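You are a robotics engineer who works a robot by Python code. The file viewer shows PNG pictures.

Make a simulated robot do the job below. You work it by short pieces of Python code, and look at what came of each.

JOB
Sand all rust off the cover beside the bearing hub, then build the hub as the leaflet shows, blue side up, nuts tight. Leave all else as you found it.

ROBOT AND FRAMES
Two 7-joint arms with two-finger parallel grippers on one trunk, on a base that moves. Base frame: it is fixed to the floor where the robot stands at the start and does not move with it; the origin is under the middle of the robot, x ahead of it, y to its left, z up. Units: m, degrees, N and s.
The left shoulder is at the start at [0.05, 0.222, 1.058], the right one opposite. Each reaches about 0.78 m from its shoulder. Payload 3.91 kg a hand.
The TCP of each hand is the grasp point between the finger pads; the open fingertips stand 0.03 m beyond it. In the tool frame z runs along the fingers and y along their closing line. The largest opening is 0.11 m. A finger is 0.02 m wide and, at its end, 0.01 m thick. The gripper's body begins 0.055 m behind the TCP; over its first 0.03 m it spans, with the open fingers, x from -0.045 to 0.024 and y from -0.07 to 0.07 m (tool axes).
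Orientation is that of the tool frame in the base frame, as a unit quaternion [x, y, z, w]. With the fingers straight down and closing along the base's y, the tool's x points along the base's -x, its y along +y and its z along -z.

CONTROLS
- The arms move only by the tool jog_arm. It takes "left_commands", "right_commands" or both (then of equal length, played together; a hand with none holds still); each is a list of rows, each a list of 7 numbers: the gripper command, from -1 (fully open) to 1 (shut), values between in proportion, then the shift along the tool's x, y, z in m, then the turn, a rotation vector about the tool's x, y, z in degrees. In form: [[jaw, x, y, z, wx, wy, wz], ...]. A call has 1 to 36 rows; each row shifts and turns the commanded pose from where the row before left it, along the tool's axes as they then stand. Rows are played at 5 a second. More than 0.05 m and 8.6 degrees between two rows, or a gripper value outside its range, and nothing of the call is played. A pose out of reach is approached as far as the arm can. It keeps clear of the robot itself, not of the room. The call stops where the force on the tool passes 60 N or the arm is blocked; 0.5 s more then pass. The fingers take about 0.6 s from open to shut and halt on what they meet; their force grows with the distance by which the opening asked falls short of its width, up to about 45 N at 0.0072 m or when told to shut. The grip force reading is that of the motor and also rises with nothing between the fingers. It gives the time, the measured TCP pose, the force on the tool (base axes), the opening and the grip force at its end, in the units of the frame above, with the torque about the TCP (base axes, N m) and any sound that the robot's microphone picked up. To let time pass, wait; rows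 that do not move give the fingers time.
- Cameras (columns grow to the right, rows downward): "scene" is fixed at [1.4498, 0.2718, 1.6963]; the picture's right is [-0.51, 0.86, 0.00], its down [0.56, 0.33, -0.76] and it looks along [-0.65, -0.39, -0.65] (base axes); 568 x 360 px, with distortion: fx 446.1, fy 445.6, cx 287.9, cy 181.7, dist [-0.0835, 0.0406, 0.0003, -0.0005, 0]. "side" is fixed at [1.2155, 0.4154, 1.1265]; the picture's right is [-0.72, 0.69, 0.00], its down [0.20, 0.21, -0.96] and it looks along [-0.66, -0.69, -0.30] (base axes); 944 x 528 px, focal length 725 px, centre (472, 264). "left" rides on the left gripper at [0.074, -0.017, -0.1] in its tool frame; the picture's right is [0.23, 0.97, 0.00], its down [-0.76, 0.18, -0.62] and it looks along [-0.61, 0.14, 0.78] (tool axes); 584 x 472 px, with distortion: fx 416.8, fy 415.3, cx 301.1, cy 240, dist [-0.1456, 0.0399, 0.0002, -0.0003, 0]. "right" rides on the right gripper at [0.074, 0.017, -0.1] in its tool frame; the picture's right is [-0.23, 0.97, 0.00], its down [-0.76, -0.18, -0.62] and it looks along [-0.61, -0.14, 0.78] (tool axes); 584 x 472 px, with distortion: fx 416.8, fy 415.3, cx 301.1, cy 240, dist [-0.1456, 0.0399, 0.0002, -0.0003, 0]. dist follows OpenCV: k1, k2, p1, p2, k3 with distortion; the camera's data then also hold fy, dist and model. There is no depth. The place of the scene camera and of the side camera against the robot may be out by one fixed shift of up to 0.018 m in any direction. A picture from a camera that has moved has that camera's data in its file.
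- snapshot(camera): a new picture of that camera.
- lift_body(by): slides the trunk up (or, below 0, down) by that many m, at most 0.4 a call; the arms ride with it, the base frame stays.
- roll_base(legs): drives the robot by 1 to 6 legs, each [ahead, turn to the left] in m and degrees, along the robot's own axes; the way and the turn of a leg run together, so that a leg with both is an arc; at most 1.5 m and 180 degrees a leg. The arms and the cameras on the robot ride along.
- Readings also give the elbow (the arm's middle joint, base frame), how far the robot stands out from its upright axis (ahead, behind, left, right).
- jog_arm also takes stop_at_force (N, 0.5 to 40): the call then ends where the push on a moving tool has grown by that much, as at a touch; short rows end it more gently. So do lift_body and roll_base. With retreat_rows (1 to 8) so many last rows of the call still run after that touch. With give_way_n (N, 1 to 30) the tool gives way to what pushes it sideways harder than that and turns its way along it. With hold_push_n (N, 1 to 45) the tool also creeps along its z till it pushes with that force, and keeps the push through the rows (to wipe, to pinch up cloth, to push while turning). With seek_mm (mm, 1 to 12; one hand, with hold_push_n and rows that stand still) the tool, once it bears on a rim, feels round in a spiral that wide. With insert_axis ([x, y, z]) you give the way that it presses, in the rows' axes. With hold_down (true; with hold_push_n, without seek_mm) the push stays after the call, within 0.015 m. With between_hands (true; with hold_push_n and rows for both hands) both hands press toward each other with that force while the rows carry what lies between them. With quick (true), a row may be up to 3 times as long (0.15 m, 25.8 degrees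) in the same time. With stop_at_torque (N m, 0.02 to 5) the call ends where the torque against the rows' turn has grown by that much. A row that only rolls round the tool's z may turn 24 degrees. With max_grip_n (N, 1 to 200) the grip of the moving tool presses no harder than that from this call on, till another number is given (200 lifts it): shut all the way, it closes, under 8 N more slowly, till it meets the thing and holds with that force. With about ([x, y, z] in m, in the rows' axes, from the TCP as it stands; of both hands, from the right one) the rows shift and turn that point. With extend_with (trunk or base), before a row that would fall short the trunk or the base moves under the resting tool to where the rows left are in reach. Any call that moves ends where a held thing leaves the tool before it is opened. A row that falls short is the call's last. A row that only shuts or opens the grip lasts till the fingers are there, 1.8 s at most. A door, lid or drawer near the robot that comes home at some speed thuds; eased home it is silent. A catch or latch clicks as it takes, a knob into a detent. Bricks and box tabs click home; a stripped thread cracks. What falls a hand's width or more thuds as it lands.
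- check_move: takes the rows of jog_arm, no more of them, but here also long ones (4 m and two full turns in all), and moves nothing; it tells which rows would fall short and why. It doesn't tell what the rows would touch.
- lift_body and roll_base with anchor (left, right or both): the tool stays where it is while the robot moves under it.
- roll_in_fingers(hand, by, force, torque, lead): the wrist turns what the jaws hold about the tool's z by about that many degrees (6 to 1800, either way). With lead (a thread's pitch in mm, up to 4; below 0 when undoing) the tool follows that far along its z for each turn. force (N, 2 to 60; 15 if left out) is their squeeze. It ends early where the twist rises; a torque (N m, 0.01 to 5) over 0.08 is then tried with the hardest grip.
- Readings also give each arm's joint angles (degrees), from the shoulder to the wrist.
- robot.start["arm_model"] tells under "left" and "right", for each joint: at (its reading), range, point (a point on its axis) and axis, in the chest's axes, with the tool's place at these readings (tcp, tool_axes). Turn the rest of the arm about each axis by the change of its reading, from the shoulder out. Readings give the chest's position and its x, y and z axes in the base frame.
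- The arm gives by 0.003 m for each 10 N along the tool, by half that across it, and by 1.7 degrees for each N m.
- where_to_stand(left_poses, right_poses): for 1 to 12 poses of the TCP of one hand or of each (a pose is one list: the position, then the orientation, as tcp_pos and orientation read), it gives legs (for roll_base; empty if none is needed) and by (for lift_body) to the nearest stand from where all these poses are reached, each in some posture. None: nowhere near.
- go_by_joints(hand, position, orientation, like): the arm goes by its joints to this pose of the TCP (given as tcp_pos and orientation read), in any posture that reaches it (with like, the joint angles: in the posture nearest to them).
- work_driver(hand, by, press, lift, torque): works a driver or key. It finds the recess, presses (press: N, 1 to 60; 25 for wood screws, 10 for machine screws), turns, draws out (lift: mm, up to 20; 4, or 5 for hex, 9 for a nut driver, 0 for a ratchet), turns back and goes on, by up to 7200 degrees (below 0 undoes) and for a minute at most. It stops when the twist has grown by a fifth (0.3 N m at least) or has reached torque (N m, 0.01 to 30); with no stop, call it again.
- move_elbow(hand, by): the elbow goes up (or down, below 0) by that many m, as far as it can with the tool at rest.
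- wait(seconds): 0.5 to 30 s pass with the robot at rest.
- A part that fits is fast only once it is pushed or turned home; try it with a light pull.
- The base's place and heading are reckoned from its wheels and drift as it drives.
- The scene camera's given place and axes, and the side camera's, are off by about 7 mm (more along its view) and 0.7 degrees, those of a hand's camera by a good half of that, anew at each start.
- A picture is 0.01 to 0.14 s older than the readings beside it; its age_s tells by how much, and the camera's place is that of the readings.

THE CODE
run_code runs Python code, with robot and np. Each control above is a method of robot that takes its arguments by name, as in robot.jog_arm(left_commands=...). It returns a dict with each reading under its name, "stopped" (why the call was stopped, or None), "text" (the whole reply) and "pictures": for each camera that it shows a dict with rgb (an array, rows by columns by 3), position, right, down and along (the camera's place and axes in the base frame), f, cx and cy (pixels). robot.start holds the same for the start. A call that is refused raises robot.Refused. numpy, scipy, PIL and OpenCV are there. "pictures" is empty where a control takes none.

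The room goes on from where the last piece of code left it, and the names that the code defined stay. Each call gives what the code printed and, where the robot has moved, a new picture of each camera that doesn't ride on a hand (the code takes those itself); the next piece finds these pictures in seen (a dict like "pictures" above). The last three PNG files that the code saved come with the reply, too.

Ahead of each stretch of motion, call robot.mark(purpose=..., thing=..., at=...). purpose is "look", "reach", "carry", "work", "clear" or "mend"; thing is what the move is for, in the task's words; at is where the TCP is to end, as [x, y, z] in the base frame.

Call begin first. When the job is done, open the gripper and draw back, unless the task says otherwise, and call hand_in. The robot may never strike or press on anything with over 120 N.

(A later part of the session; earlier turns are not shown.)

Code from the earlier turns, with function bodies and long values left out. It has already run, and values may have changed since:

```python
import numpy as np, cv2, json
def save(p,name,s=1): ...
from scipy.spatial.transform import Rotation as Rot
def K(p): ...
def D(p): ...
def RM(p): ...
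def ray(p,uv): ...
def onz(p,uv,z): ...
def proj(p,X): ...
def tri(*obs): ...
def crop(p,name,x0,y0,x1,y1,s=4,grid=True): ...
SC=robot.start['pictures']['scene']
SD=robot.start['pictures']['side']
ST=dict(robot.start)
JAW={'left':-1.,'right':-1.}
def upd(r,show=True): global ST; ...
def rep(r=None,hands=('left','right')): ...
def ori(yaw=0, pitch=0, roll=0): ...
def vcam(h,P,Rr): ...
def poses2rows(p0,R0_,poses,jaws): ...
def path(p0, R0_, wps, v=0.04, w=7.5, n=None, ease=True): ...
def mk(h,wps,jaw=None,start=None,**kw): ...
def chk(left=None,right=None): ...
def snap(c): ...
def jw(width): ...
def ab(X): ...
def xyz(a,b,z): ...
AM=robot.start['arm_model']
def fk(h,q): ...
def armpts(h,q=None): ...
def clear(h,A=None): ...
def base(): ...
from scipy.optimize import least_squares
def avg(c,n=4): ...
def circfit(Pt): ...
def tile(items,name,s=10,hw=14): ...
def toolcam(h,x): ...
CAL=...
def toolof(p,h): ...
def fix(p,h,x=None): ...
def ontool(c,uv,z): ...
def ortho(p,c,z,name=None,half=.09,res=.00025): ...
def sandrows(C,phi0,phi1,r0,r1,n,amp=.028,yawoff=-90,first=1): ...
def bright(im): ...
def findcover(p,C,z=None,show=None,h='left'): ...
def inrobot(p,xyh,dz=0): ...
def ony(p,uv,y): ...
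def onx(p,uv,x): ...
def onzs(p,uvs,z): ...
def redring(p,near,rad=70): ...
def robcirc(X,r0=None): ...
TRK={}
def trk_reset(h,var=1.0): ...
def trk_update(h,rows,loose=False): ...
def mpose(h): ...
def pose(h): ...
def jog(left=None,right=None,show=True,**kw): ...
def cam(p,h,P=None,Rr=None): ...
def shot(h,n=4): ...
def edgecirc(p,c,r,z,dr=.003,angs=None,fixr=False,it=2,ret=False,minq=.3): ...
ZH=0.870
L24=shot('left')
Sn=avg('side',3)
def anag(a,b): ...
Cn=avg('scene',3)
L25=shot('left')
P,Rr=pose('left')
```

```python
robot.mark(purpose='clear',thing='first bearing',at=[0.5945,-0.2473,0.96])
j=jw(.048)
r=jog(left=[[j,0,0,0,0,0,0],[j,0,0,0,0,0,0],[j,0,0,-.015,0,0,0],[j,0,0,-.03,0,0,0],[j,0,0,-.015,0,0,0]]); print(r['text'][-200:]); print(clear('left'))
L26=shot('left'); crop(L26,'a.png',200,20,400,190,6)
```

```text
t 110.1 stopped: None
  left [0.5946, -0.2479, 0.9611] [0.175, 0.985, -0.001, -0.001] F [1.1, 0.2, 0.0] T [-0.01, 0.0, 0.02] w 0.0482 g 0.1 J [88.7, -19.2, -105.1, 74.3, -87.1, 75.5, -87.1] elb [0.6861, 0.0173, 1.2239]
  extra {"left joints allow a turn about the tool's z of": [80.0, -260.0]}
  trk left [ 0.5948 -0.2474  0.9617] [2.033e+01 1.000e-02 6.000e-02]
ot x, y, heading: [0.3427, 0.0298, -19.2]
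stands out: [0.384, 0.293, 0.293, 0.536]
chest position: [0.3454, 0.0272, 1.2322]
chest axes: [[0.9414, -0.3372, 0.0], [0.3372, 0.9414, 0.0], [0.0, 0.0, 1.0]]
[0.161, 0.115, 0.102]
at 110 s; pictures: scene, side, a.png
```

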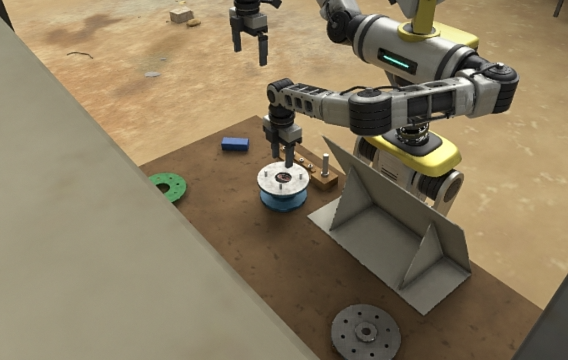

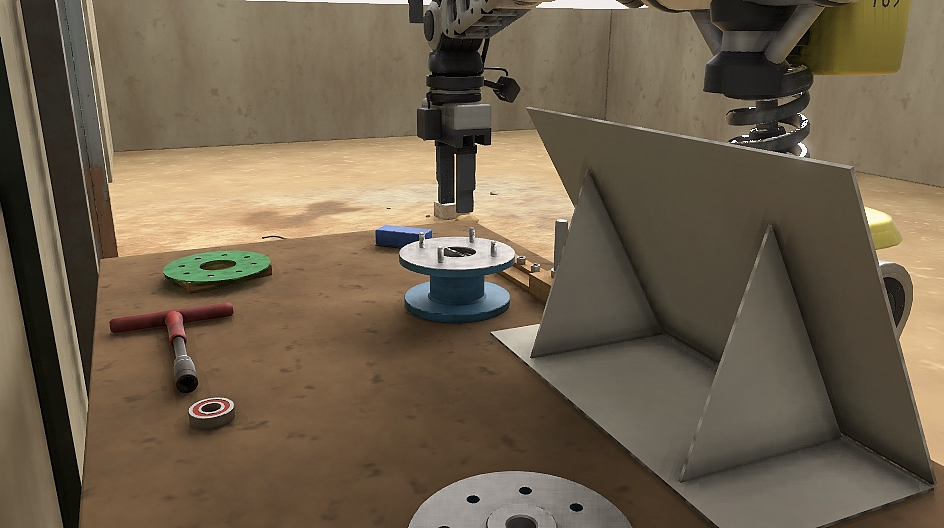

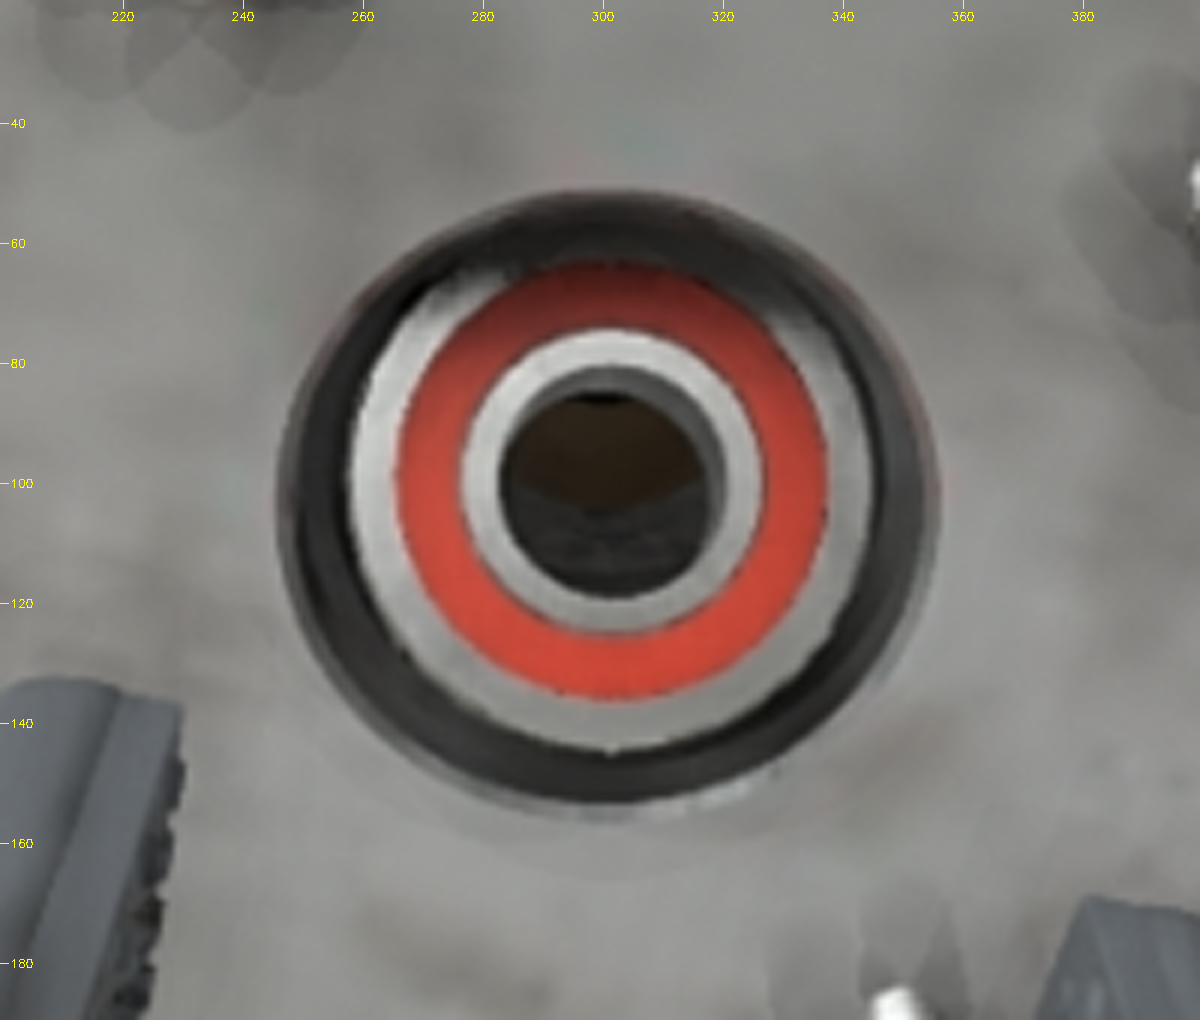

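```python
Sn=avg('side',4); crop(Sn,'a.png',430,232,490,268,20); R26=shot('right'); crop(R26,'b.png',480,0,560,70,12)
print('rim',edgecirc(L26,[.594,-.2477],.0743,ZH,.005,it=3),'bore',edgecirc(L26,[.594,-.2477],.0243,ZH,.0012))
def onplane(p,uvs,C,n):
    nn=cv2.undistortPointsIter(np.array(uvs,float).reshape(-1,1,2),K(p),D(p),None,None,(cv2.TERM_CRITERIA_COUNT,50,1e-9))[:,0]
    d=np.c_[nn,np.ones(len(nn))]@RM(p).T; o=np.array(p['position']); return o+d*(((C-o)@n)/(d@n))[:,None]
def ringfit(p,c,x0,extra=None):
    def res(x):
        n=np.array([x[3],x[4],1.]);n/=np.linalg.norm(n); C=x[:3]
        r=[np.linalg.norm(onplane(p,c,C,n)-C,axis=1)-.0155]
        if extra is not None: r.append(6*(np.linalg.norm(onplane(p,extra,C-.012*n,n)-(C-.012*n),axis=1)-.0085))
        return np.concatenate(r)
    s=least_squares(res,x0,loss='cauchy',f_scale=.0002,x_scale=[.001]*3+[.1]*2); n=np.array([s.x[3],s.x[4],1.]);n/=np.linalg.norm(n)
    return s.x[:3].round(4),n.round(3),np.degrees(np.arccos(n[2])).round(1),np.median(np.abs(s.fun))
c26=redring(L26,(301,100),60)[::4]
print(ringfit(L26,c26,[.594,-.247,.864,-.45,.2],[(300,85),(290,88),(310,88.5),(317.3,102),(315,95)]))
```

```text
rim (array([ 0.59423, -0.24776]), 0.07482, 69, 86) bore (array([ 0.59305, -0.24777]), 0.02418, 90, 120)
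(array([ 0.5894, -0.2465,  0.8732]), array([-0.45 ,  0.132,  0.883]), np.float64(28.0), np.float64(5.111422336082083e-05))
at 110 s; pictures: a.png, b.png
```

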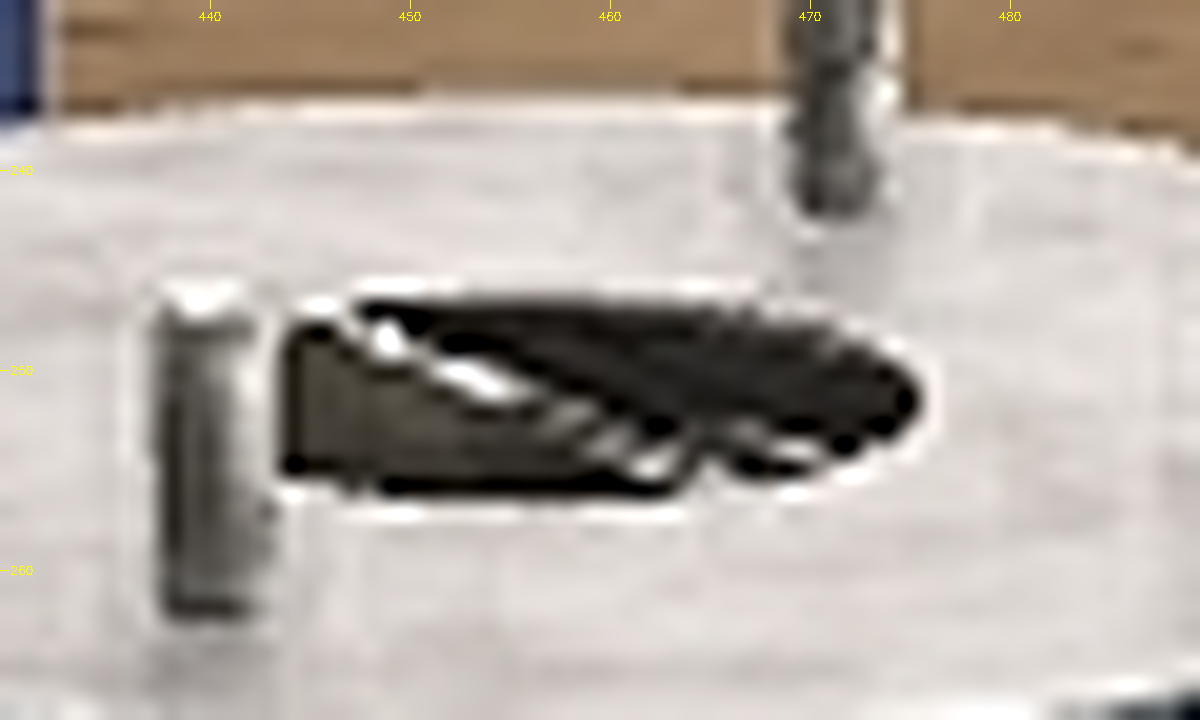

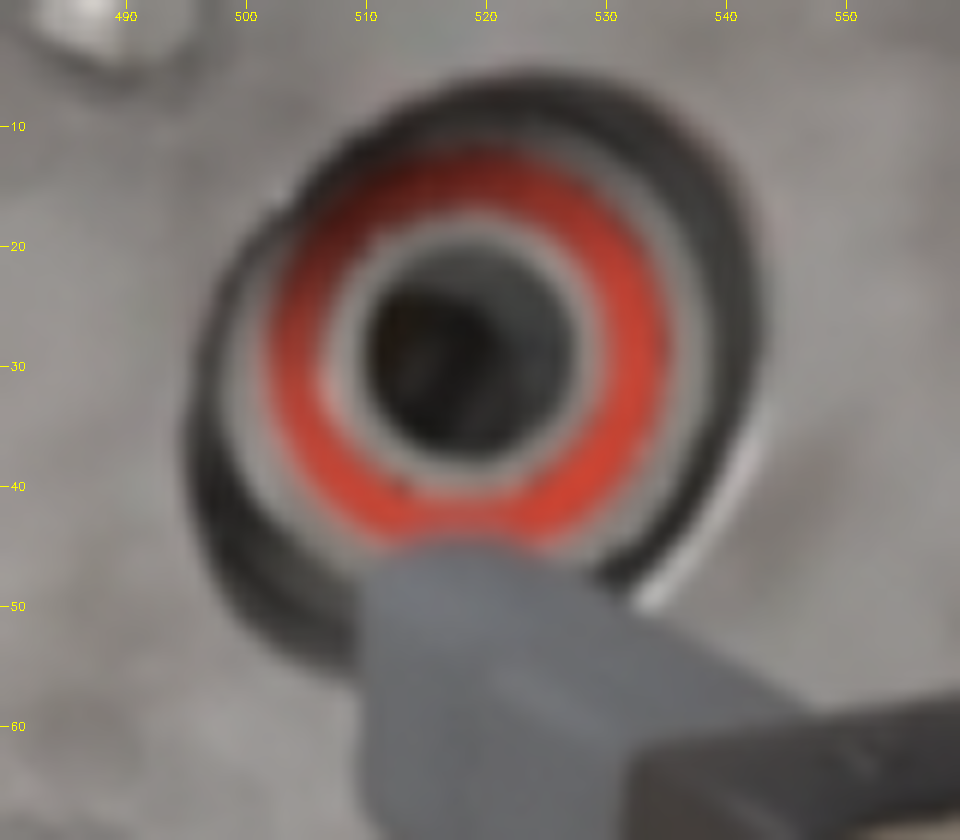

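```python
def both(l,r,ldelay=0,rdelay=0,jl=None,jr=None):
    l=[[JAW['left'] if jl is None else jl,0,0,0,0,0,0]]*ldelay+l; r=[[JAW['right'] if jr is None else jr,0,0,0,0,0,0]]*rdelay+r
    n=max(len(l),len(r)); l=l+[[l[-1][0],0,0,0,0,0,0]]*(n-len(l)); r=r+[[r[-1][0],0,0,0,0,0,0]]*(n-len(r)); return dict(left=l,right=r)
l=mk('left',[(xyz(0.665,-0.023,1.05),ori(-20.4)),(xyz(0.70,0.12,1.13),ori(-20.4)),(xyz(0.74,0.42,1.14),ori(-20.4))],jaw=jw(.065),v=0.045)
rr=mk('right',[(xyz(0.63,-0.12,1.03),ori(-20.4)),(xyz(0.650,-0.025,0.955),ori(-20.4))],jaw=jw(.008),v=0.04)
b=both(l,rr,rdelay=5,jr=jw(.008)); chk(**b)
robot.mark(purpose='mend',thing='level the cocked first bearing',at=xyz(0.657,-0.025,0.908).round(3).tolist())
jog(**b); print(clear('left'),clear('right'))
R27=shot('right'); save(R27,'a.png',2)
```

```text
every row is in reach
t 113.4 stopped: None
  left [0.8365, 0.1394, 1.1393] [0.176, 0.984, -0.001, -0.002] F [0.7, 0.3, 0.3] T [0.0, -0.01, 0.03] w 0.0655 g 0.1 J [104.1, 58.4, -89.6, 104.4, -79.4, 100.1, -133.5] elb [0.7063, 0.3911, 1.2726]
  right [0.599, -0.2515, 0.9551] [0.176, 0.984, 0.0, -0.002] F [0.2, 0.4, 0.6] T [0.01, -0.02, 0.0] w 0.008 g 0.0 J [-61.1, 145.6, 35.9, 126.2, 90.1, -47.4, 80.6] elb [0.4814, -0.4241, 1.3403]
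  extra {"left joints allow a turn about the tool's z of": [40.0, -310.0], "right joints allow a turn about the tool's z of": [90.0, -250.0]}
  trk left [0.8383 0.1373 1.1397] [20.38  0.04  0.03]
  trk right [ 0.5997 -0.2508  0.9551] [2.034e+01 1.100e-01 2.000e-02]
[0.247, 0.24, 0.148] [0.329, 0.135, 0.106]
at 113 s; pictures: scene, side, a.png
```

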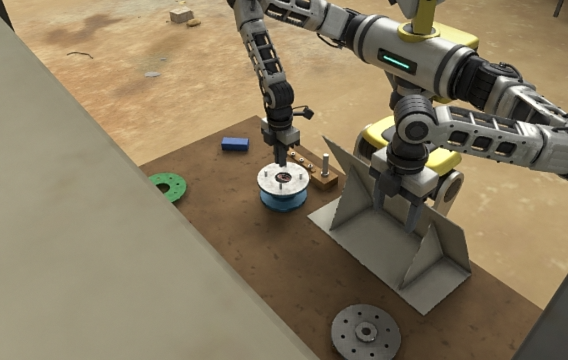

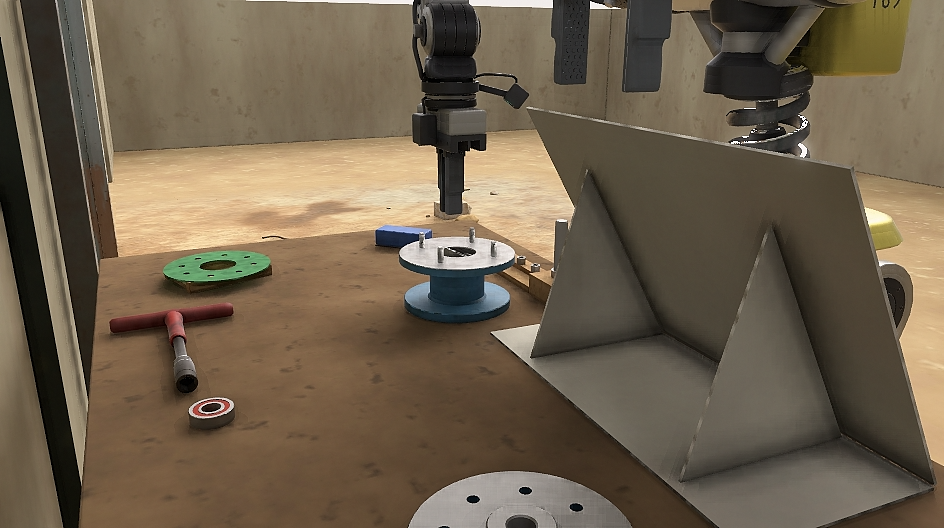

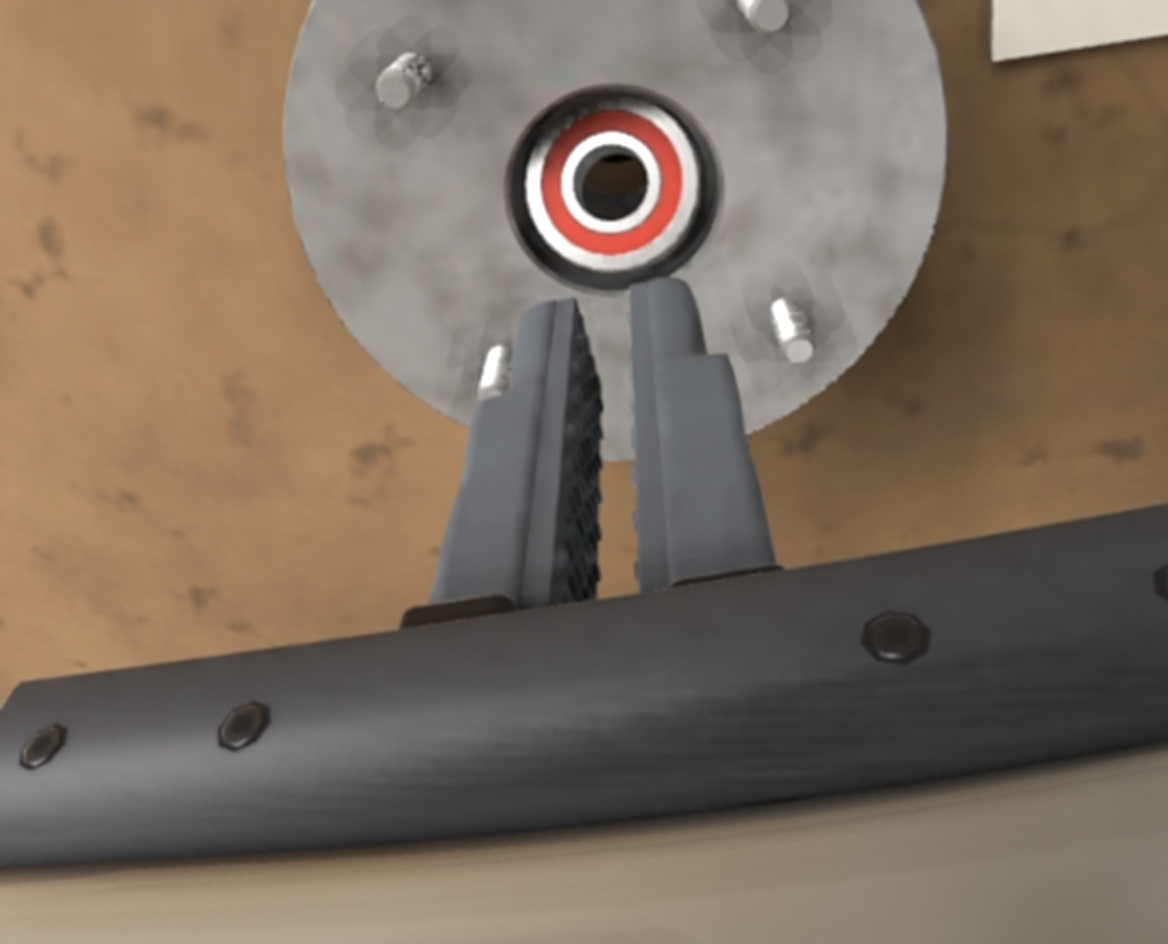

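```python
for z in(.868,.870,.872): print(z,'rim',edgecirc(R27,onz(R27,(307,94),z),.0745,z,.005,it=3),'bore',edgecirc(R27,onz(R27,(307,94),z),.0243,z,.0012))
c27=redring(R27,(306,91),60)[::4]
print(ringfit(R27,c27,[.594,-.247,.864,-.45,.2],[(308,77.3),(300,79.5),(316,79.5),(292.3,92)]))
hr=edgecirc(R27,[.594,-.246],.0745,ZH,.005,it=3)[0]; hl=np.array([.5937,-.2477]); 
q=dict(R27); q['position']=R27['position']+np.r_[hl-hr,0]
print(tri((L26,(301.7,99.5)),(q,(305.5,91))))
q2=dict(R26); h2=edgecirc(R26,[.594,-.246],.0243,ZH,.002)[0]; q2['position']=R26['position']+np.r_[hl-h2,0]
print(tri((L26,(301.7,99.5)),(q2,(518.7,28.7))))
for nm,w in(('hub low',[(xyz(.643,-.023,.86),ori(-20.4))]),('shaft',[(xyz(.6,-.02,1.0),ori(-20.4)),(xyz(.51,.005,.98),ori(-20.4)),(xyz(.51,.005,.90),ori(-20.4))]),('b2',[(xyz(.8,-.02,1.0),ori(-20.4)),(xyz(.95,.15,.84),ori(0,33))])):
    print(nm); chk(right=mk('right',w))
```

```text
0.868 rim (array([ 0.5951 , -0.24735]), 0.07556, 57, 83) bore (array([ 0.59382, -0.24718]), 0.02432, 82, 120)
0.87 rim (array([ 0.59453, -0.247  ]), 0.07475, 59, 83) bore (array([ 0.59323, -0.24681]), 0.02406, 85, 120)
0.872 rim (array([ 0.59391, -0.24662]), 0.07394, 58, 83) bore (array([ 0.59264, -0.24645]), 0.0238, 84, 120)
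(array([ 0.5904, -0.2458,  0.8715]), array([-0.442,  0.054,  0.896]), np.float64(26.4), np.float64(6.4031472638542e-05))
(array([ 0.5904, -0.2466,  0.8697]), [array([ 0.1, -0.1]), array([0. , 0.1])])
(array([ 0.5908, -0.2467,  0.8694]), [array([-0. ,  0.5]), array([-0.1, -0.2])])
hub low
right hand would fall short: row 2, 3, 4 (row 2: joint 1, 2 at its end (1 is at the shoulder); short by 0.019 m and 0.0 degrees; another posture of the arm reaches the last pose; with extend_with the robot looks for a place from which the rows are in reach)
shaft
right hand would fall short: row 4, 5, 7, 8 (row 4: joint 4 at its end (1 is at the shoulder); short by 0.034 m and 0.0 degrees; the last pose is in reach with the trunk moved by -0.3 m; with extend_with the robot looks for a place from which the rows are in reach)
b2
right hand would fall short: row 5, 6, 7, 8, 9, 10, 11, 12, 13, 14 (row 5: joint 1, 2 at its end (1 is at the shoulder); short by 0.025 m and 0.0 degrees; another posture of the arm reaches the last pose; with extend_with the robot looks for a place from which the rows are in reach)
at 113 s; pictures: scene, side
```

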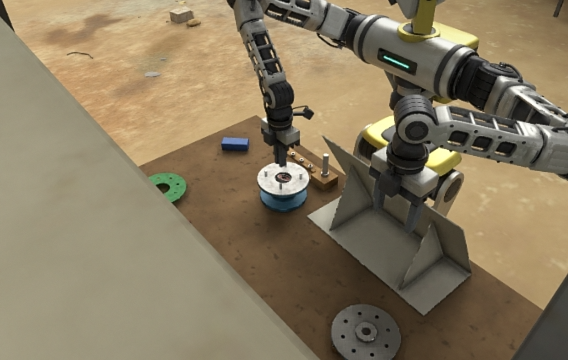

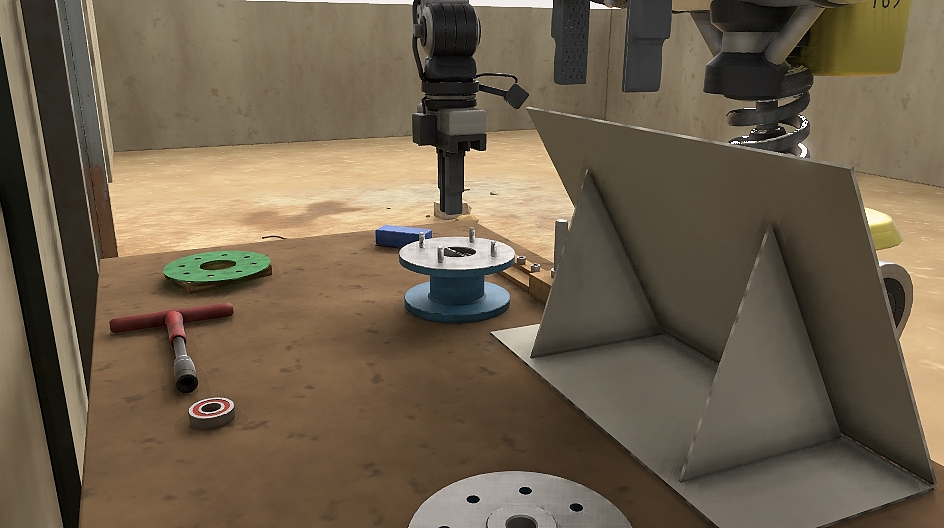

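```python
def chest(): return np.array(ST['chest position']),np.array(ST['chest axes']).T
def ik(h,P,Rr,q0,dz=0,w=0.002):
    c,C=chest(); c=c+[0,0,dz]; Pl=C.T@(np.array(P)-c); Ml=C.T@Rr.as_matrix(); lo,hi=np.array(AM[h]['range']).T
    def res(q):
        p,M,_=fk(h,q); return np.r_[(p-Pl)*1000,Rot.from_matrix(M.T@Ml).as_rotvec()*300,(q-q0)*w]
    s=least_squares(res,np.clip(q0,lo+1,hi-1),bounds=(lo,hi)); return s.x.round(1),round(float(np.linalg.norm(s.fun[:6])),2)
print(AM['right']['axis'][0],ik('right',*pose('right'),np.array([85,50,-100,120,-90,70,-100.])),ik('right',*pose('right'),np.array([85,50,-100,120,90,-70,80.])))
def sweep(h,q0,q1):
    for t in np.linspace(0,1,9):
        A=armpts(h,np.array(q0)*(1-t)+np.array(q1)*t); print('  ',round(t,2),'tcp',ab(A[7]).round(2),'wrist',ab(A[5]).round(2),'elb',ab(A[3]).round(2),clear(h,A))
q0=np.array(ST['right_joint angles'])
for g0 in([85,50,-100,120,-90,70,-100.],[85,50,-100,120,90,-70,80.]):
    q1,e=ik('right',*pose('right'),np.array(g0)); print(q1,e); sweep('right',q0,q1)
Pv=xyz(.58,-.33,1.05)
qa,e=ik('right',Pv,ori(-20.4),q0); print('via',qa,e)
for g0 in([85,50,-100,120,-90,70,-100.],[85,50,-100,120,90,-70,80.]):
    q1,e=ik('right',Pv,ori(-20.4),np.array(g0)); print(q1,e); sweep('right',qa,q1)
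```

```text
[0.0, -1.0, 0.0] (array([  86.9,   51.3, -105.8,  126.3, -102.5,   76.6, -102.7]), 0.0) (array([  86.9,   51.3, -105.8,  126.3,   77.5,  -76.6,   77.3]), 0.0)
[  86.9   51.3 -105.8  126.3 -102.5   76.6 -102.7] 0.0
   0.0 tcp [ 0.65 -0.03  0.95] wrist [ 0.65 -0.03  1.14] elb [ 0.6  -0.23  1.34] [0.329, 0.135, 0.106]
   0.12 tcp [ 0.74 -0.1   1.01] wrist [ 0.66 -0.12  1.18] elb [ 0.53 -0.28  1.37] [0.333, 0.231, 0.205]
   0.25 tcp [ 0.77 -0.15  1.06] wrist [ 0.64 -0.19  1.2 ] elb [ 0.45 -0.33  1.37] [0.333, 0.3, 0.265]
   0.38 tcp [ 0.76 -0.15  1.09] wrist [ 0.62 -0.23  1.18] elb [ 0.4  -0.36  1.33] [0.333, 0.331, 0.264]
   0.5 tcp [ 0.72 -0.1   1.09] wrist [ 0.61 -0.24  1.16] elb [ 0.38 -0.37  1.27] [0.333, 0.324, 0.207]
   0.62 tcp [ 0.67 -0.03  1.06] wrist [ 0.62 -0.2   1.13] elb [ 0.4  -0.37  1.21] [0.333, 0.285, 0.124]
   0.75 tcp [0.62 0.02 1.02] wrist [ 0.64 -0.15  1.12] elb [ 0.45 -0.36  1.18] [0.333, 0.228, 0.064]
   0.88 tcp [0.6  0.02 0.97] wrist [ 0.65 -0.08  1.13] elb [ 0.51 -0.33  1.18] [0.332, 0.173, 0.066]
   1.0 tcp [ 0.65 -0.03  0.96] wrist [ 0.65 -0.03  1.15] elb [ 0.57 -0.29  1.22] [0.326, 0.135, 0.106]
[  86.9   51.3 -105.8  126.3   77.5  -76.6   77.3] 0.0
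   0.0 tcp [ 0.65 -0.03  0.95] wrist [ 0.65 -0.03  1.14] elb [ 0.6  -0.23  1.34] [0.329, 0.135, 0.106]
   0.12 tcp [ 0.68 -0.15  0.99] wrist [ 0.66 -0.12  1.18] elb [ 0.53 -0.28  1.37] [0.333, 0.231, 0.214]
   0.25 tcp [ 0.66 -0.23  1.01] wrist [ 0.64 -0.19  1.2 ] elb [ 0.45 -0.33  1.37] [0.333, 0.3, 0.288]
   0.38 tcp [ 0.64 -0.25  1.  ] wrist [ 0.62 -0.23  1.18] elb [ 0.4  -0.36  1.33] [0.333, 0.331, 0.317]
   0.5 tcp [ 0.62 -0.23  0.97] wrist [ 0.61 -0.24  1.16] elb [ 0.38 -0.37  1.27] [0.333, 0.324, 0.303]
   0.62 tcp [ 0.63 -0.17  0.94] wrist [ 0.62 -0.2   1.13] elb [ 0.4  -0.37  1.21] [0.333, 0.285, 0.25]
   0.75 tcp [ 0.64 -0.1   0.94] wrist [ 0.64 -0.15  1.12] elb [ 0.45 -0.36  1.18] [0.333, 0.228, 0.189]
   0.88 tcp [ 0.64 -0.04  0.94] wrist [ 0.65 -0.08  1.13] elb [ 0.51 -0.33  1.18] [0.332, 0.173, 0.141]
   1.0 tcp [ 0.65 -0.03  0.96] wrist [ 0.65 -0.03  1.15] elb [ 0.57 -0.29  1.22] [0.326, 0.135, 0.106]
via [  8.4 131.9 -42.1 119.1 121.3 -48.8  -1.6] 0.0
[  88.7  108.8  -87.6  119.1  -89.    90.9 -169. ] 0.0
   0.0 tcp [ 0.58 -0.33  1.05] wrist [ 0.58 -0.33  1.24] elb [ 0.36 -0.31  1.42] [0.333, 0.441, 0.402]
   0.12 tcp [ 0.64 -0.38  1.07] wrist [ 0.57 -0.34  1.24] elb [ 0.33 -0.32  1.4 ] [0.333, 0.454, 0.443]
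   0.25 tcp [ 0.7  -0.38  1.12] wrist [ 0.56 -0.35  1.24] elb [ 0.3  -0.33  1.38] [0.333, 0.462, 0.454]
   0.38 tcp [ 0.72 -0.34  1.16] wrist [ 0.55 -0.35  1.24] elb [ 0.29 -0.34  1.36] [0.333, 0.465, 0.439]
   0.5 tcp [ 0.71 -0.28  1.18] wrist [ 0.55 -0.35  1.24] elb [ 0.27 -0.34  1.33] [0.333, 0.464, 0.386]
   0.62 tcp [ 0.68 -0.23  1.16] wrist [ 0.55 -0.35  1.23] elb [ 0.27 -0.35  1.3 ] [0.333, 0.461, 0.326]
   0.75 tcp [ 0.63 -0.22  1.11] wrist [ 0.56 -0.35  1.23] elb [ 0.27 -0.36  1.28] [0.333, 0.455, 0.297]
   0.88 tcp [ 0.6  -0.26  1.06] wrist [ 0.57 -0.34  1.23] elb [ 0.28 -0.36  1.25] [0.333, 0.448, 0.33]
   1.0 tcp [ 0.58 -0.33  1.05] wrist [ 0.58 -0.33  1.24] elb [ 0.29 -0.37  1.24] [0.333, 0.441, 0.403]
[ 88.7 108.8 -87.5 119.1  91.  -90.9  11. ] 0.0
   0.0 tcp [ 0.58 -0.33  1.05] wrist [ 0.58 -0.33  1.24] elb [ 0.36 -0.31  1.42] [0.333, 0.441, 0.402]
   0.12 tcp [ 0.57 -0.34  1.05] wrist [ 0.57 -0.34  1.24] elb [ 0.33 -0.32  1.4 ] [0.333, 0.454, 0.411]
   0.25 tcp [ 0.56 -0.34  1.05] wrist [ 0.56 -0.35  1.24] elb [ 0.3  -0.33  1.38] [0.333, 0.462, 0.416]
   0.38 tcp [ 0.55 -0.34  1.05] wrist [ 0.55 -0.35  1.24] elb [ 0.29 -0.34  1.36] [0.333, 0.465, 0.417]
   0.5 tcp [ 0.55 -0.34  1.05] wrist [ 0.55 -0.35  1.24] elb [ 0.27 -0.34  1.33] [0.333, 0.464, 0.416]
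   0.62 tcp [ 0.55 -0.34  1.04] wrist [ 0.55 -0.35  1.23] elb [ 0.27 -0.35  1.3 ] [0.333, 0.461, 0.413]
   0.75 tcp [ 0.56 -0.33  1.04] wrist [ 0.56 -0.35  1.23] elb [ 0.27 -0.36  1.28] [0.333, 0.455, 0.409]
   0.88 tcp [ 0.57 -0.33  1.04] wrist [ 0.57 -0.34  1.23] elb [ 0.28 -0.36  1.25] [0.333, 0.448, 0.405]
   1.0 tcp [ 0.58 -0.33  1.05] wrist [ 0.58 -0.33  1.24] elb [ 0.29 -0.37  1.24] [0.333, 0.441, 0.403]
at 113 s; pictures: none, as the robot has not moved
```

```python
rows=mk('right',[(xyz(.64,-.08,1.0),ori(-20.4)),(xyz(.59,-.30,1.05),ori(-20.4))],v=.045); chk(right=rows); jog(right=rows)
Pv=xyz(.62,-.22,1.03)
q1,e=ik('right',Pv,ori(-20.4),np.array([85,85,-95,120,88,-85,35.])); print(q1,e); sweep('right',ST['right_joint angles'],q1)
r=upd(robot.go_by_joints(hand='right',position=Pv.tolist(),orientation=ori(-20.4).as_quat().tolist(),like=q1.tolist())); trk_reset('right')
TRK['right']['P']=Pv; TRK['right']['R']=ori(-20.4); TRK['right']['C']*=.5; TRK['right']['vr']=.3
jog(right=mk('right',[(xyz(.645,-.07,.98),ori(-20.4)),(xyz(0.655,-0.0235,0.925),ori(-20.4))],jaw=jw(.002),v=.04)); print(clear('right'))
R28=shot('right'); save(R28,'a.png',2)
```

```text
every row is in reach
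t 115.9 stopped: None
  right [0.4487, -0.4875, 1.0504] [0.179, 0.984, 0.001, 0.002] F [0.2, -0.1, 0.0] T [0.01, -0.03, -0.02] w 0.008 g 0.1 J [-33.2, 66.8, 48.3, 122.5, 80.0, -110.7, 16.2] elb [0.1795, -0.4481, 1.1398]
  extra {"right joints allow a turn about the tool's z of": [150.0, -190.0]}
  trk right [ 0.4485 -0.4871  1.0502] [20.48 -0.07 -0.05]
[ 88.2  92.7 -91.6 128.4  88.  -87.3  36.4] 0.0
   0.0 tcp [ 0.59 -0.3   1.05] wrist [ 0.59 -0.3   1.24] elb [ 0.32 -0.36  1.14] [0.334, 0.414, 0.373]
   0.12 tcp [ 0.62 -0.26  1.05] wrist [ 0.62 -0.27  1.24] elb [ 0.36 -0.36  1.14] [0.334, 0.383, 0.335]
   0.25 tcp [ 0.64 -0.23  1.05] wrist [ 0.63 -0.24  1.24] elb [ 0.39 -0.36  1.15] [0.334, 0.358, 0.305]
   0.38 tcp [ 0.65 -0.21  1.05] wrist [ 0.64 -0.21  1.24] elb [ 0.41 -0.37  1.17] [0.334, 0.339, 0.287]
   0.5 tcp [ 0.65 -0.2   1.05] wrist [ 0.64 -0.2   1.24] elb [ 0.41 -0.37  1.19] [0.334, 0.328, 0.278]
   0.62 tcp [ 0.65 -0.2   1.05] wrist [ 0.64 -0.2   1.24] elb [ 0.42 -0.37  1.21] [0.334, 0.323, 0.277]
   0.75 tcp [ 0.64 -0.21  1.05] wrist [ 0.64 -0.2   1.24] elb [ 0.41 -0.37  1.23] [0.334, 0.324, 0.282]
   0.88 tcp [ 0.63 -0.22  1.04] wrist [ 0.63 -0.21  1.23] elb [ 0.39 -0.37  1.23] [0.334, 0.328, 0.288]
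   1.0 tcp [ 0.62 -0.22  1.03] wrist [ 0.62 -0.22  1.22] elb [ 0.38 -0.37  1.23] [0.334, 0.333, 0.292]
t 120.6 stopped: None
  left [0.837, 0.1387, 1.1392] [0.175, 0.985, -0.001, -0.001] F [0.5, -0.2, -0.4] T [-0.02, -0.03, 0.04] w 0.0655 g 0.0 J [105.7, 58.2, -91.6, 104.4, -78.9, 99.3, -133.4] elb [0.7069, 0.3913, 1.2787]
  right [0.505, -0.4226, 1.0311] [0.175, 0.985, 0.002, 0.001] F [1.0, -0.9, 0.4] T [0.01, 0.03, 0.0] w 0.008 g 0.0 J [51.8, 93.4, -55.5, 128.3, 89.4, -85.6, 36.3] elb [0.2249, -0.4819, 1.2416]
t 122.4 stopped: None
  right [0.6053, -0.2502, 0.9254] [0.178, 0.984, -0.001, 0.0] F [0.2, -0.3, 0.1] T [-0.02, 0.01, 0.0] w 0.0 g 34.3 J [49.0, 48.5, -68.1, 122.8, 62.5, -95.2, 68.6] elb [0.4023, -0.4515, 1.1004]
  extra {"right joints allow a turn about the tool's z of": [110.0, -250.0]}
  trk right [ 0.6056 -0.2503  0.9252] [ 2.043e+01 -1.000e-02  3.000e-02]
[0.314, 0.119, 0.106]
at 122 s; pictures: scene, side, a.png
```

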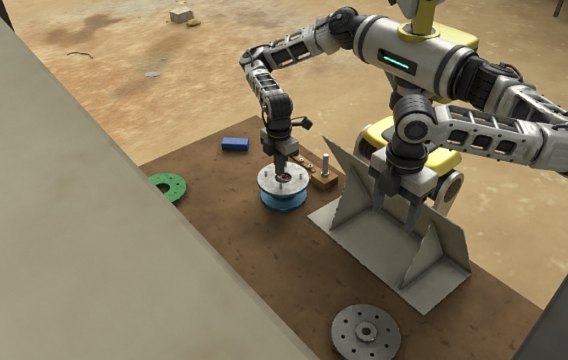

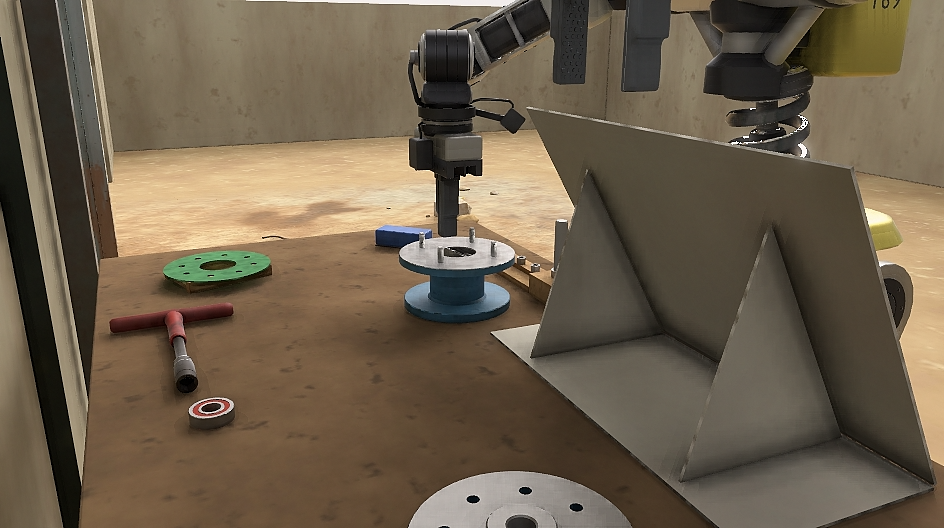

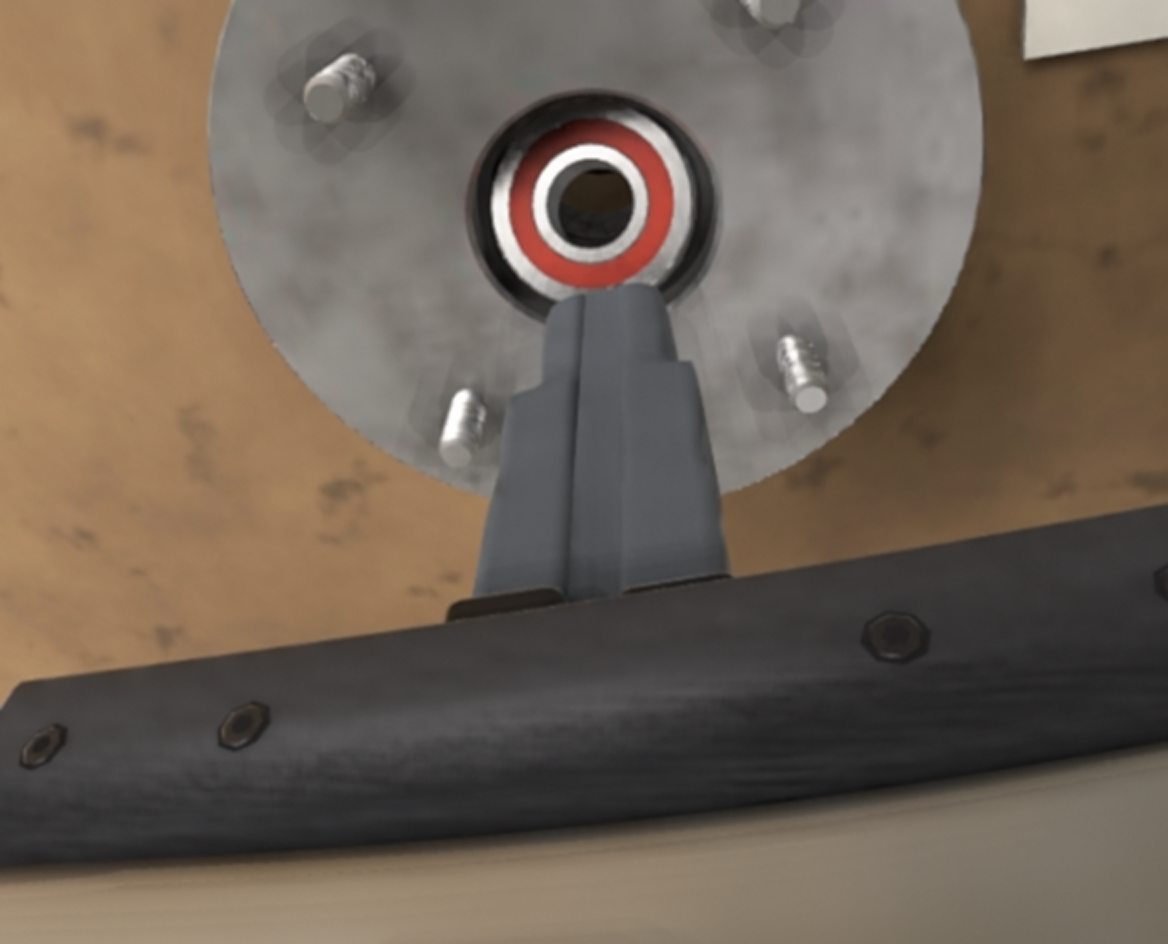

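```python
HC=np.array([0.5939,-0.2471,ZH]); U=np.array([.976,-.217,0])
T=HC+0.0005*U; T[2]=0.917
jog(right=mk('right',[(T,ori(77.5))],jaw=jw(.013),w=8.2))
r=jog(right=[[jw(.013),0,0,0.002,0,0,0]]*8,stop_at_force=3)
R29=shot('right'); save(R29,'a.png',2); Sn=avg('side',3); crop(Sn,'b.png',430,222,490,268,16)
```

```text
t 125.3 stopped: None
  right [0.594, -0.2475, 0.917] [-0.627, 0.779, 0.002, 0.001] F [-0.2, -0.5, -0.5] T [0.0, 0.04, -0.03] w 0.0131 g 0.0 J [57.3, 51.3, -80.4, 124.6, 64.3, -87.9, -25.5] elb [0.4044, -0.4662, 1.1271]
  extra {"right joints allow a turn about the tool's z of": [210.0, -150.0]}
  trk right [ 0.5943 -0.2473  0.917 ] [-7.753e+01 -5.000e-02 -2.000e-02]
t 127.3 stopped: stopped in row 7 (right hand): the force on the tool changed by as much as was asked; the commanded pose now lies on the row's line, as far along as the tool got
  right [0.5944, -0.2474, 0.9073] [-0.626, 0.78, 0.001, 0.0] F [0.1, 0.1, 1.1] T [0.01, -0.01, 0.0] w 0.0131 g 0.0 J [56.3, 50.9, -81.0, 123.4, 62.9, -86.8, -25.7] elb [0.4051, -0.4592, 1.1217]
  extra {"right joints allow a turn about the tool's z of": [220.0, -150.0], 'stopped in row 7 (right hand)': "the force on the tool changed by as much as was asked; the commanded pose now lies on the row's line, as far along as the tool got"}
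  trk right [ 0.5943 -0.2473  0.9073] [-7.753e+01 -5.000e-02 -4.000e-02]
at 127 s; pictures: scene, side, a.png, b.png
```

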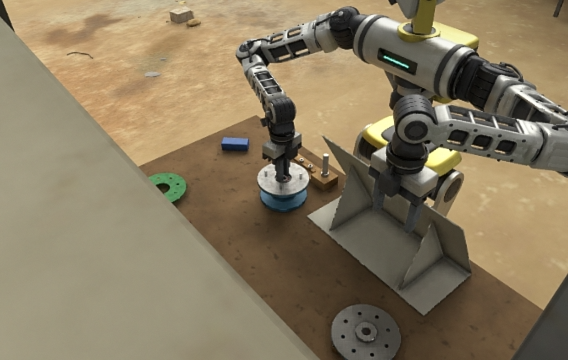

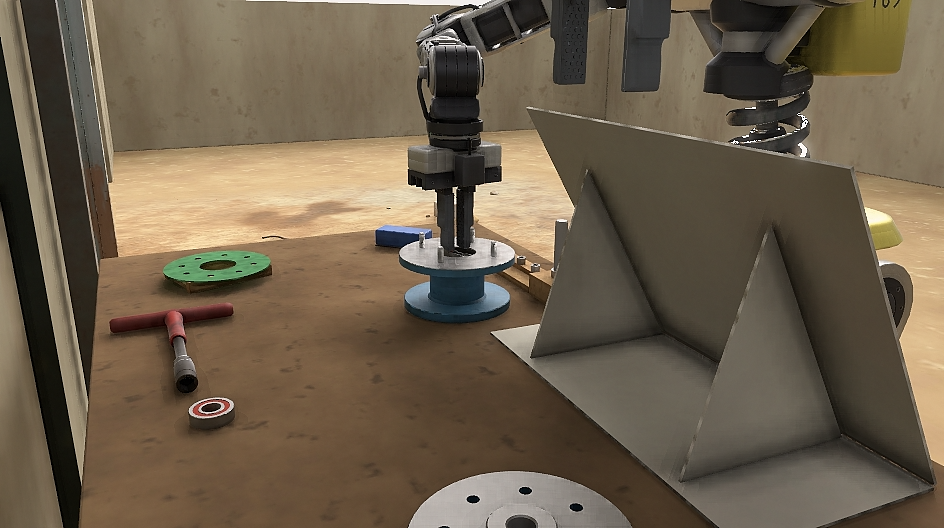

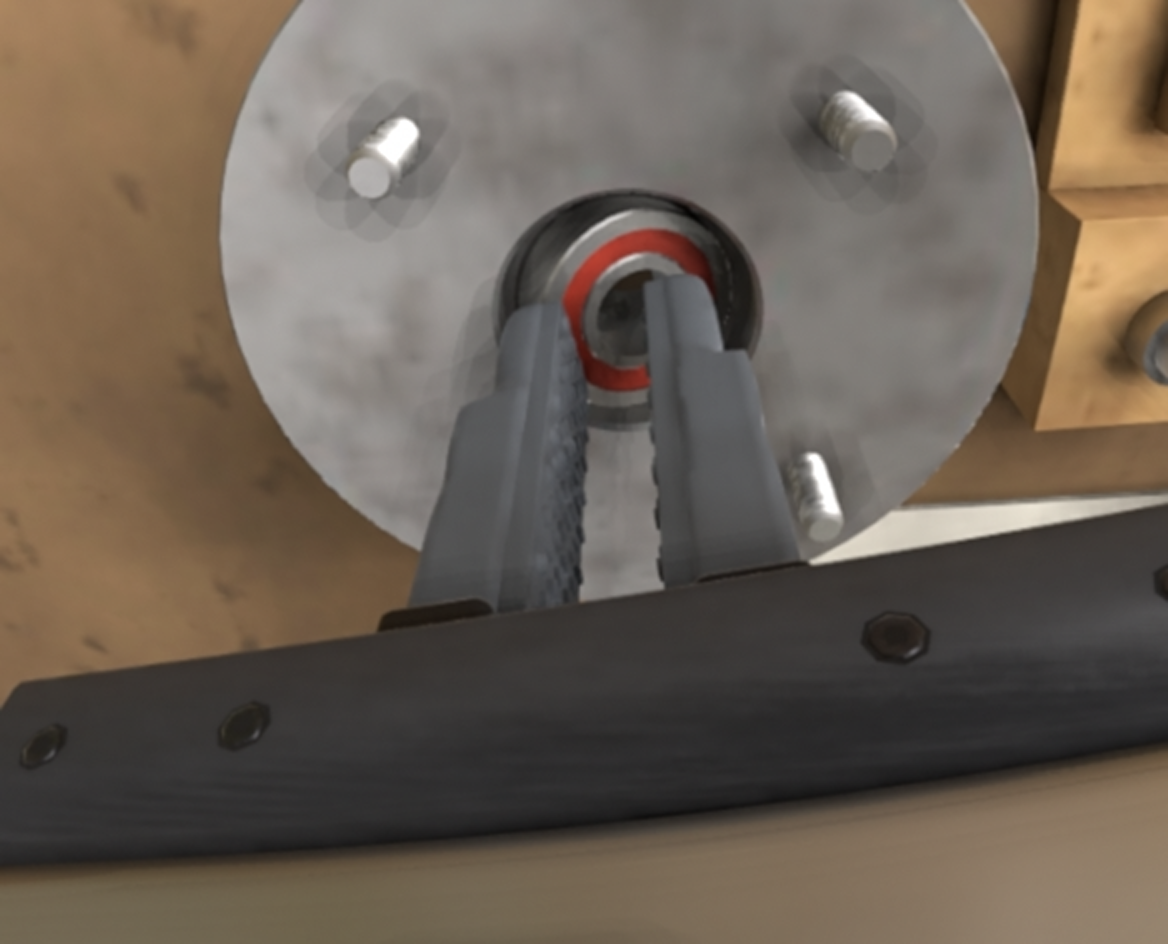

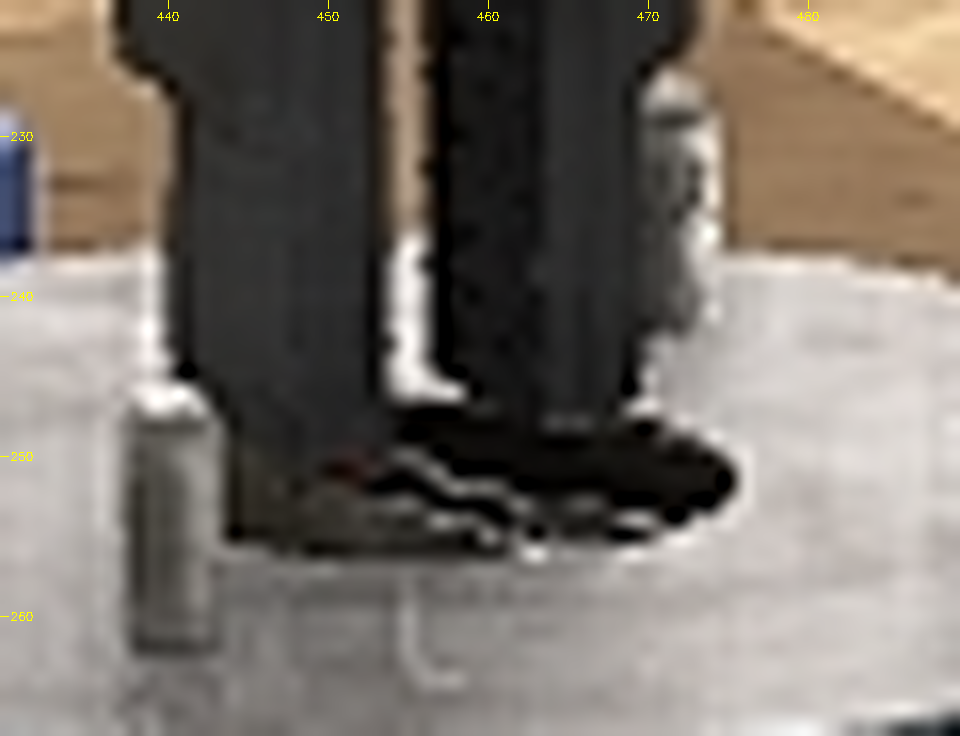

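```python
for p in(R27,R28,R29):
    c0=HC
    print('rim',edgecirc(p,c0,.0747,ZH,.008,it=4),'bore',edgecirc(p,edgecirc(p,c0,.0747,ZH,.008,it=4)[0],.0242,ZH,.0012))
P,Rr=pose('right'); print(P,ST['right_tcp_pos'])
tc=toolcam('right',CAL['right'])
print([proj(tc,[.0095,y,.03]).round(1) for y in(-.00655,.00655)])
tile([(R29,(280,149.5)),(R29,(322.5,141)),(R27,(288,149)),(R27,(315,143.5)),(R28,(292,147))],'a.png')
```

```text
rim (array([ 0.59448, -0.24697]), 0.07476, 59, 83) bore (array([ 0.59322, -0.24706]), 0.02416, 84, 120)
rim (array([ 0.59344, -0.24669]), 0.07439, 68, 82) bore (array([ 0.5927 , -0.24741]), 0.0242, 78, 120)
rim (array([ 0.5919 , -0.24618]), 0.07459, 73, 92) bore (array([ 0.59227, -0.24638]), 0.02486, 84, 120)
[ 0.59430167 -0.24731673  0.90730003] [0.5944, -0.2474, 0.9073]
[array([[282.6, 150. ]]), array([[320.3, 142.1]])]
at 127 s; pictures: a.png
```

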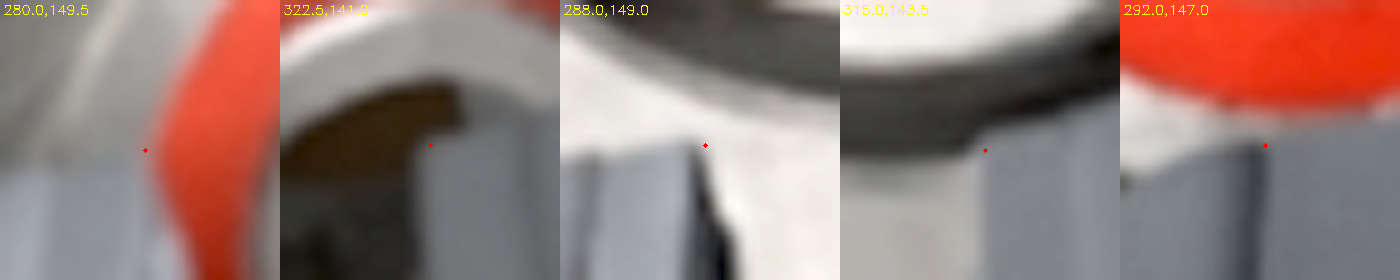

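```python
HC=np.array([0.5925,-0.2465,ZH]); j=jw(.013)
r=jog(right=[[j,0,0,0,0,0,0]]*2+[[j,0,-.0008,0,0,0,0]]*7+[[j,0,0,0,0,0,0]]*2,hold_push_n=4)
R30=shot('right'); crop(R30,'a.png',220,70,410,240,6); Sn=avg('side',3); crop(Sn,'b.png',430,222,490,268,16)
```

```text
t 129.7 stopped: None
  right [0.5999, -0.2485, 0.9045] [-0.626, 0.78, 0.001, 0.001] F [-1.0, 0.1, 4.9] T [-0.02, -0.03, 0.01] w 0.013 g 0.1 J [56.1, 50.3, -81.1, 122.0, 62.7, -86.4, -26.4] elb [0.4066, -0.4611, 1.1205]
  extra {'left_mean force': [0.0, -0.22, 0.34], 'right_mean force': [0.13, -0.42, 2.23], "right joints allow a turn about the tool's z of": [220.0, -150.0]}
  trk right [ 0.5998 -0.2485  0.9045] [-7.752e+01 -7.000e-02 -3.000e-02]
at 130 s; pictures: scene, side, a.png, b.png
```

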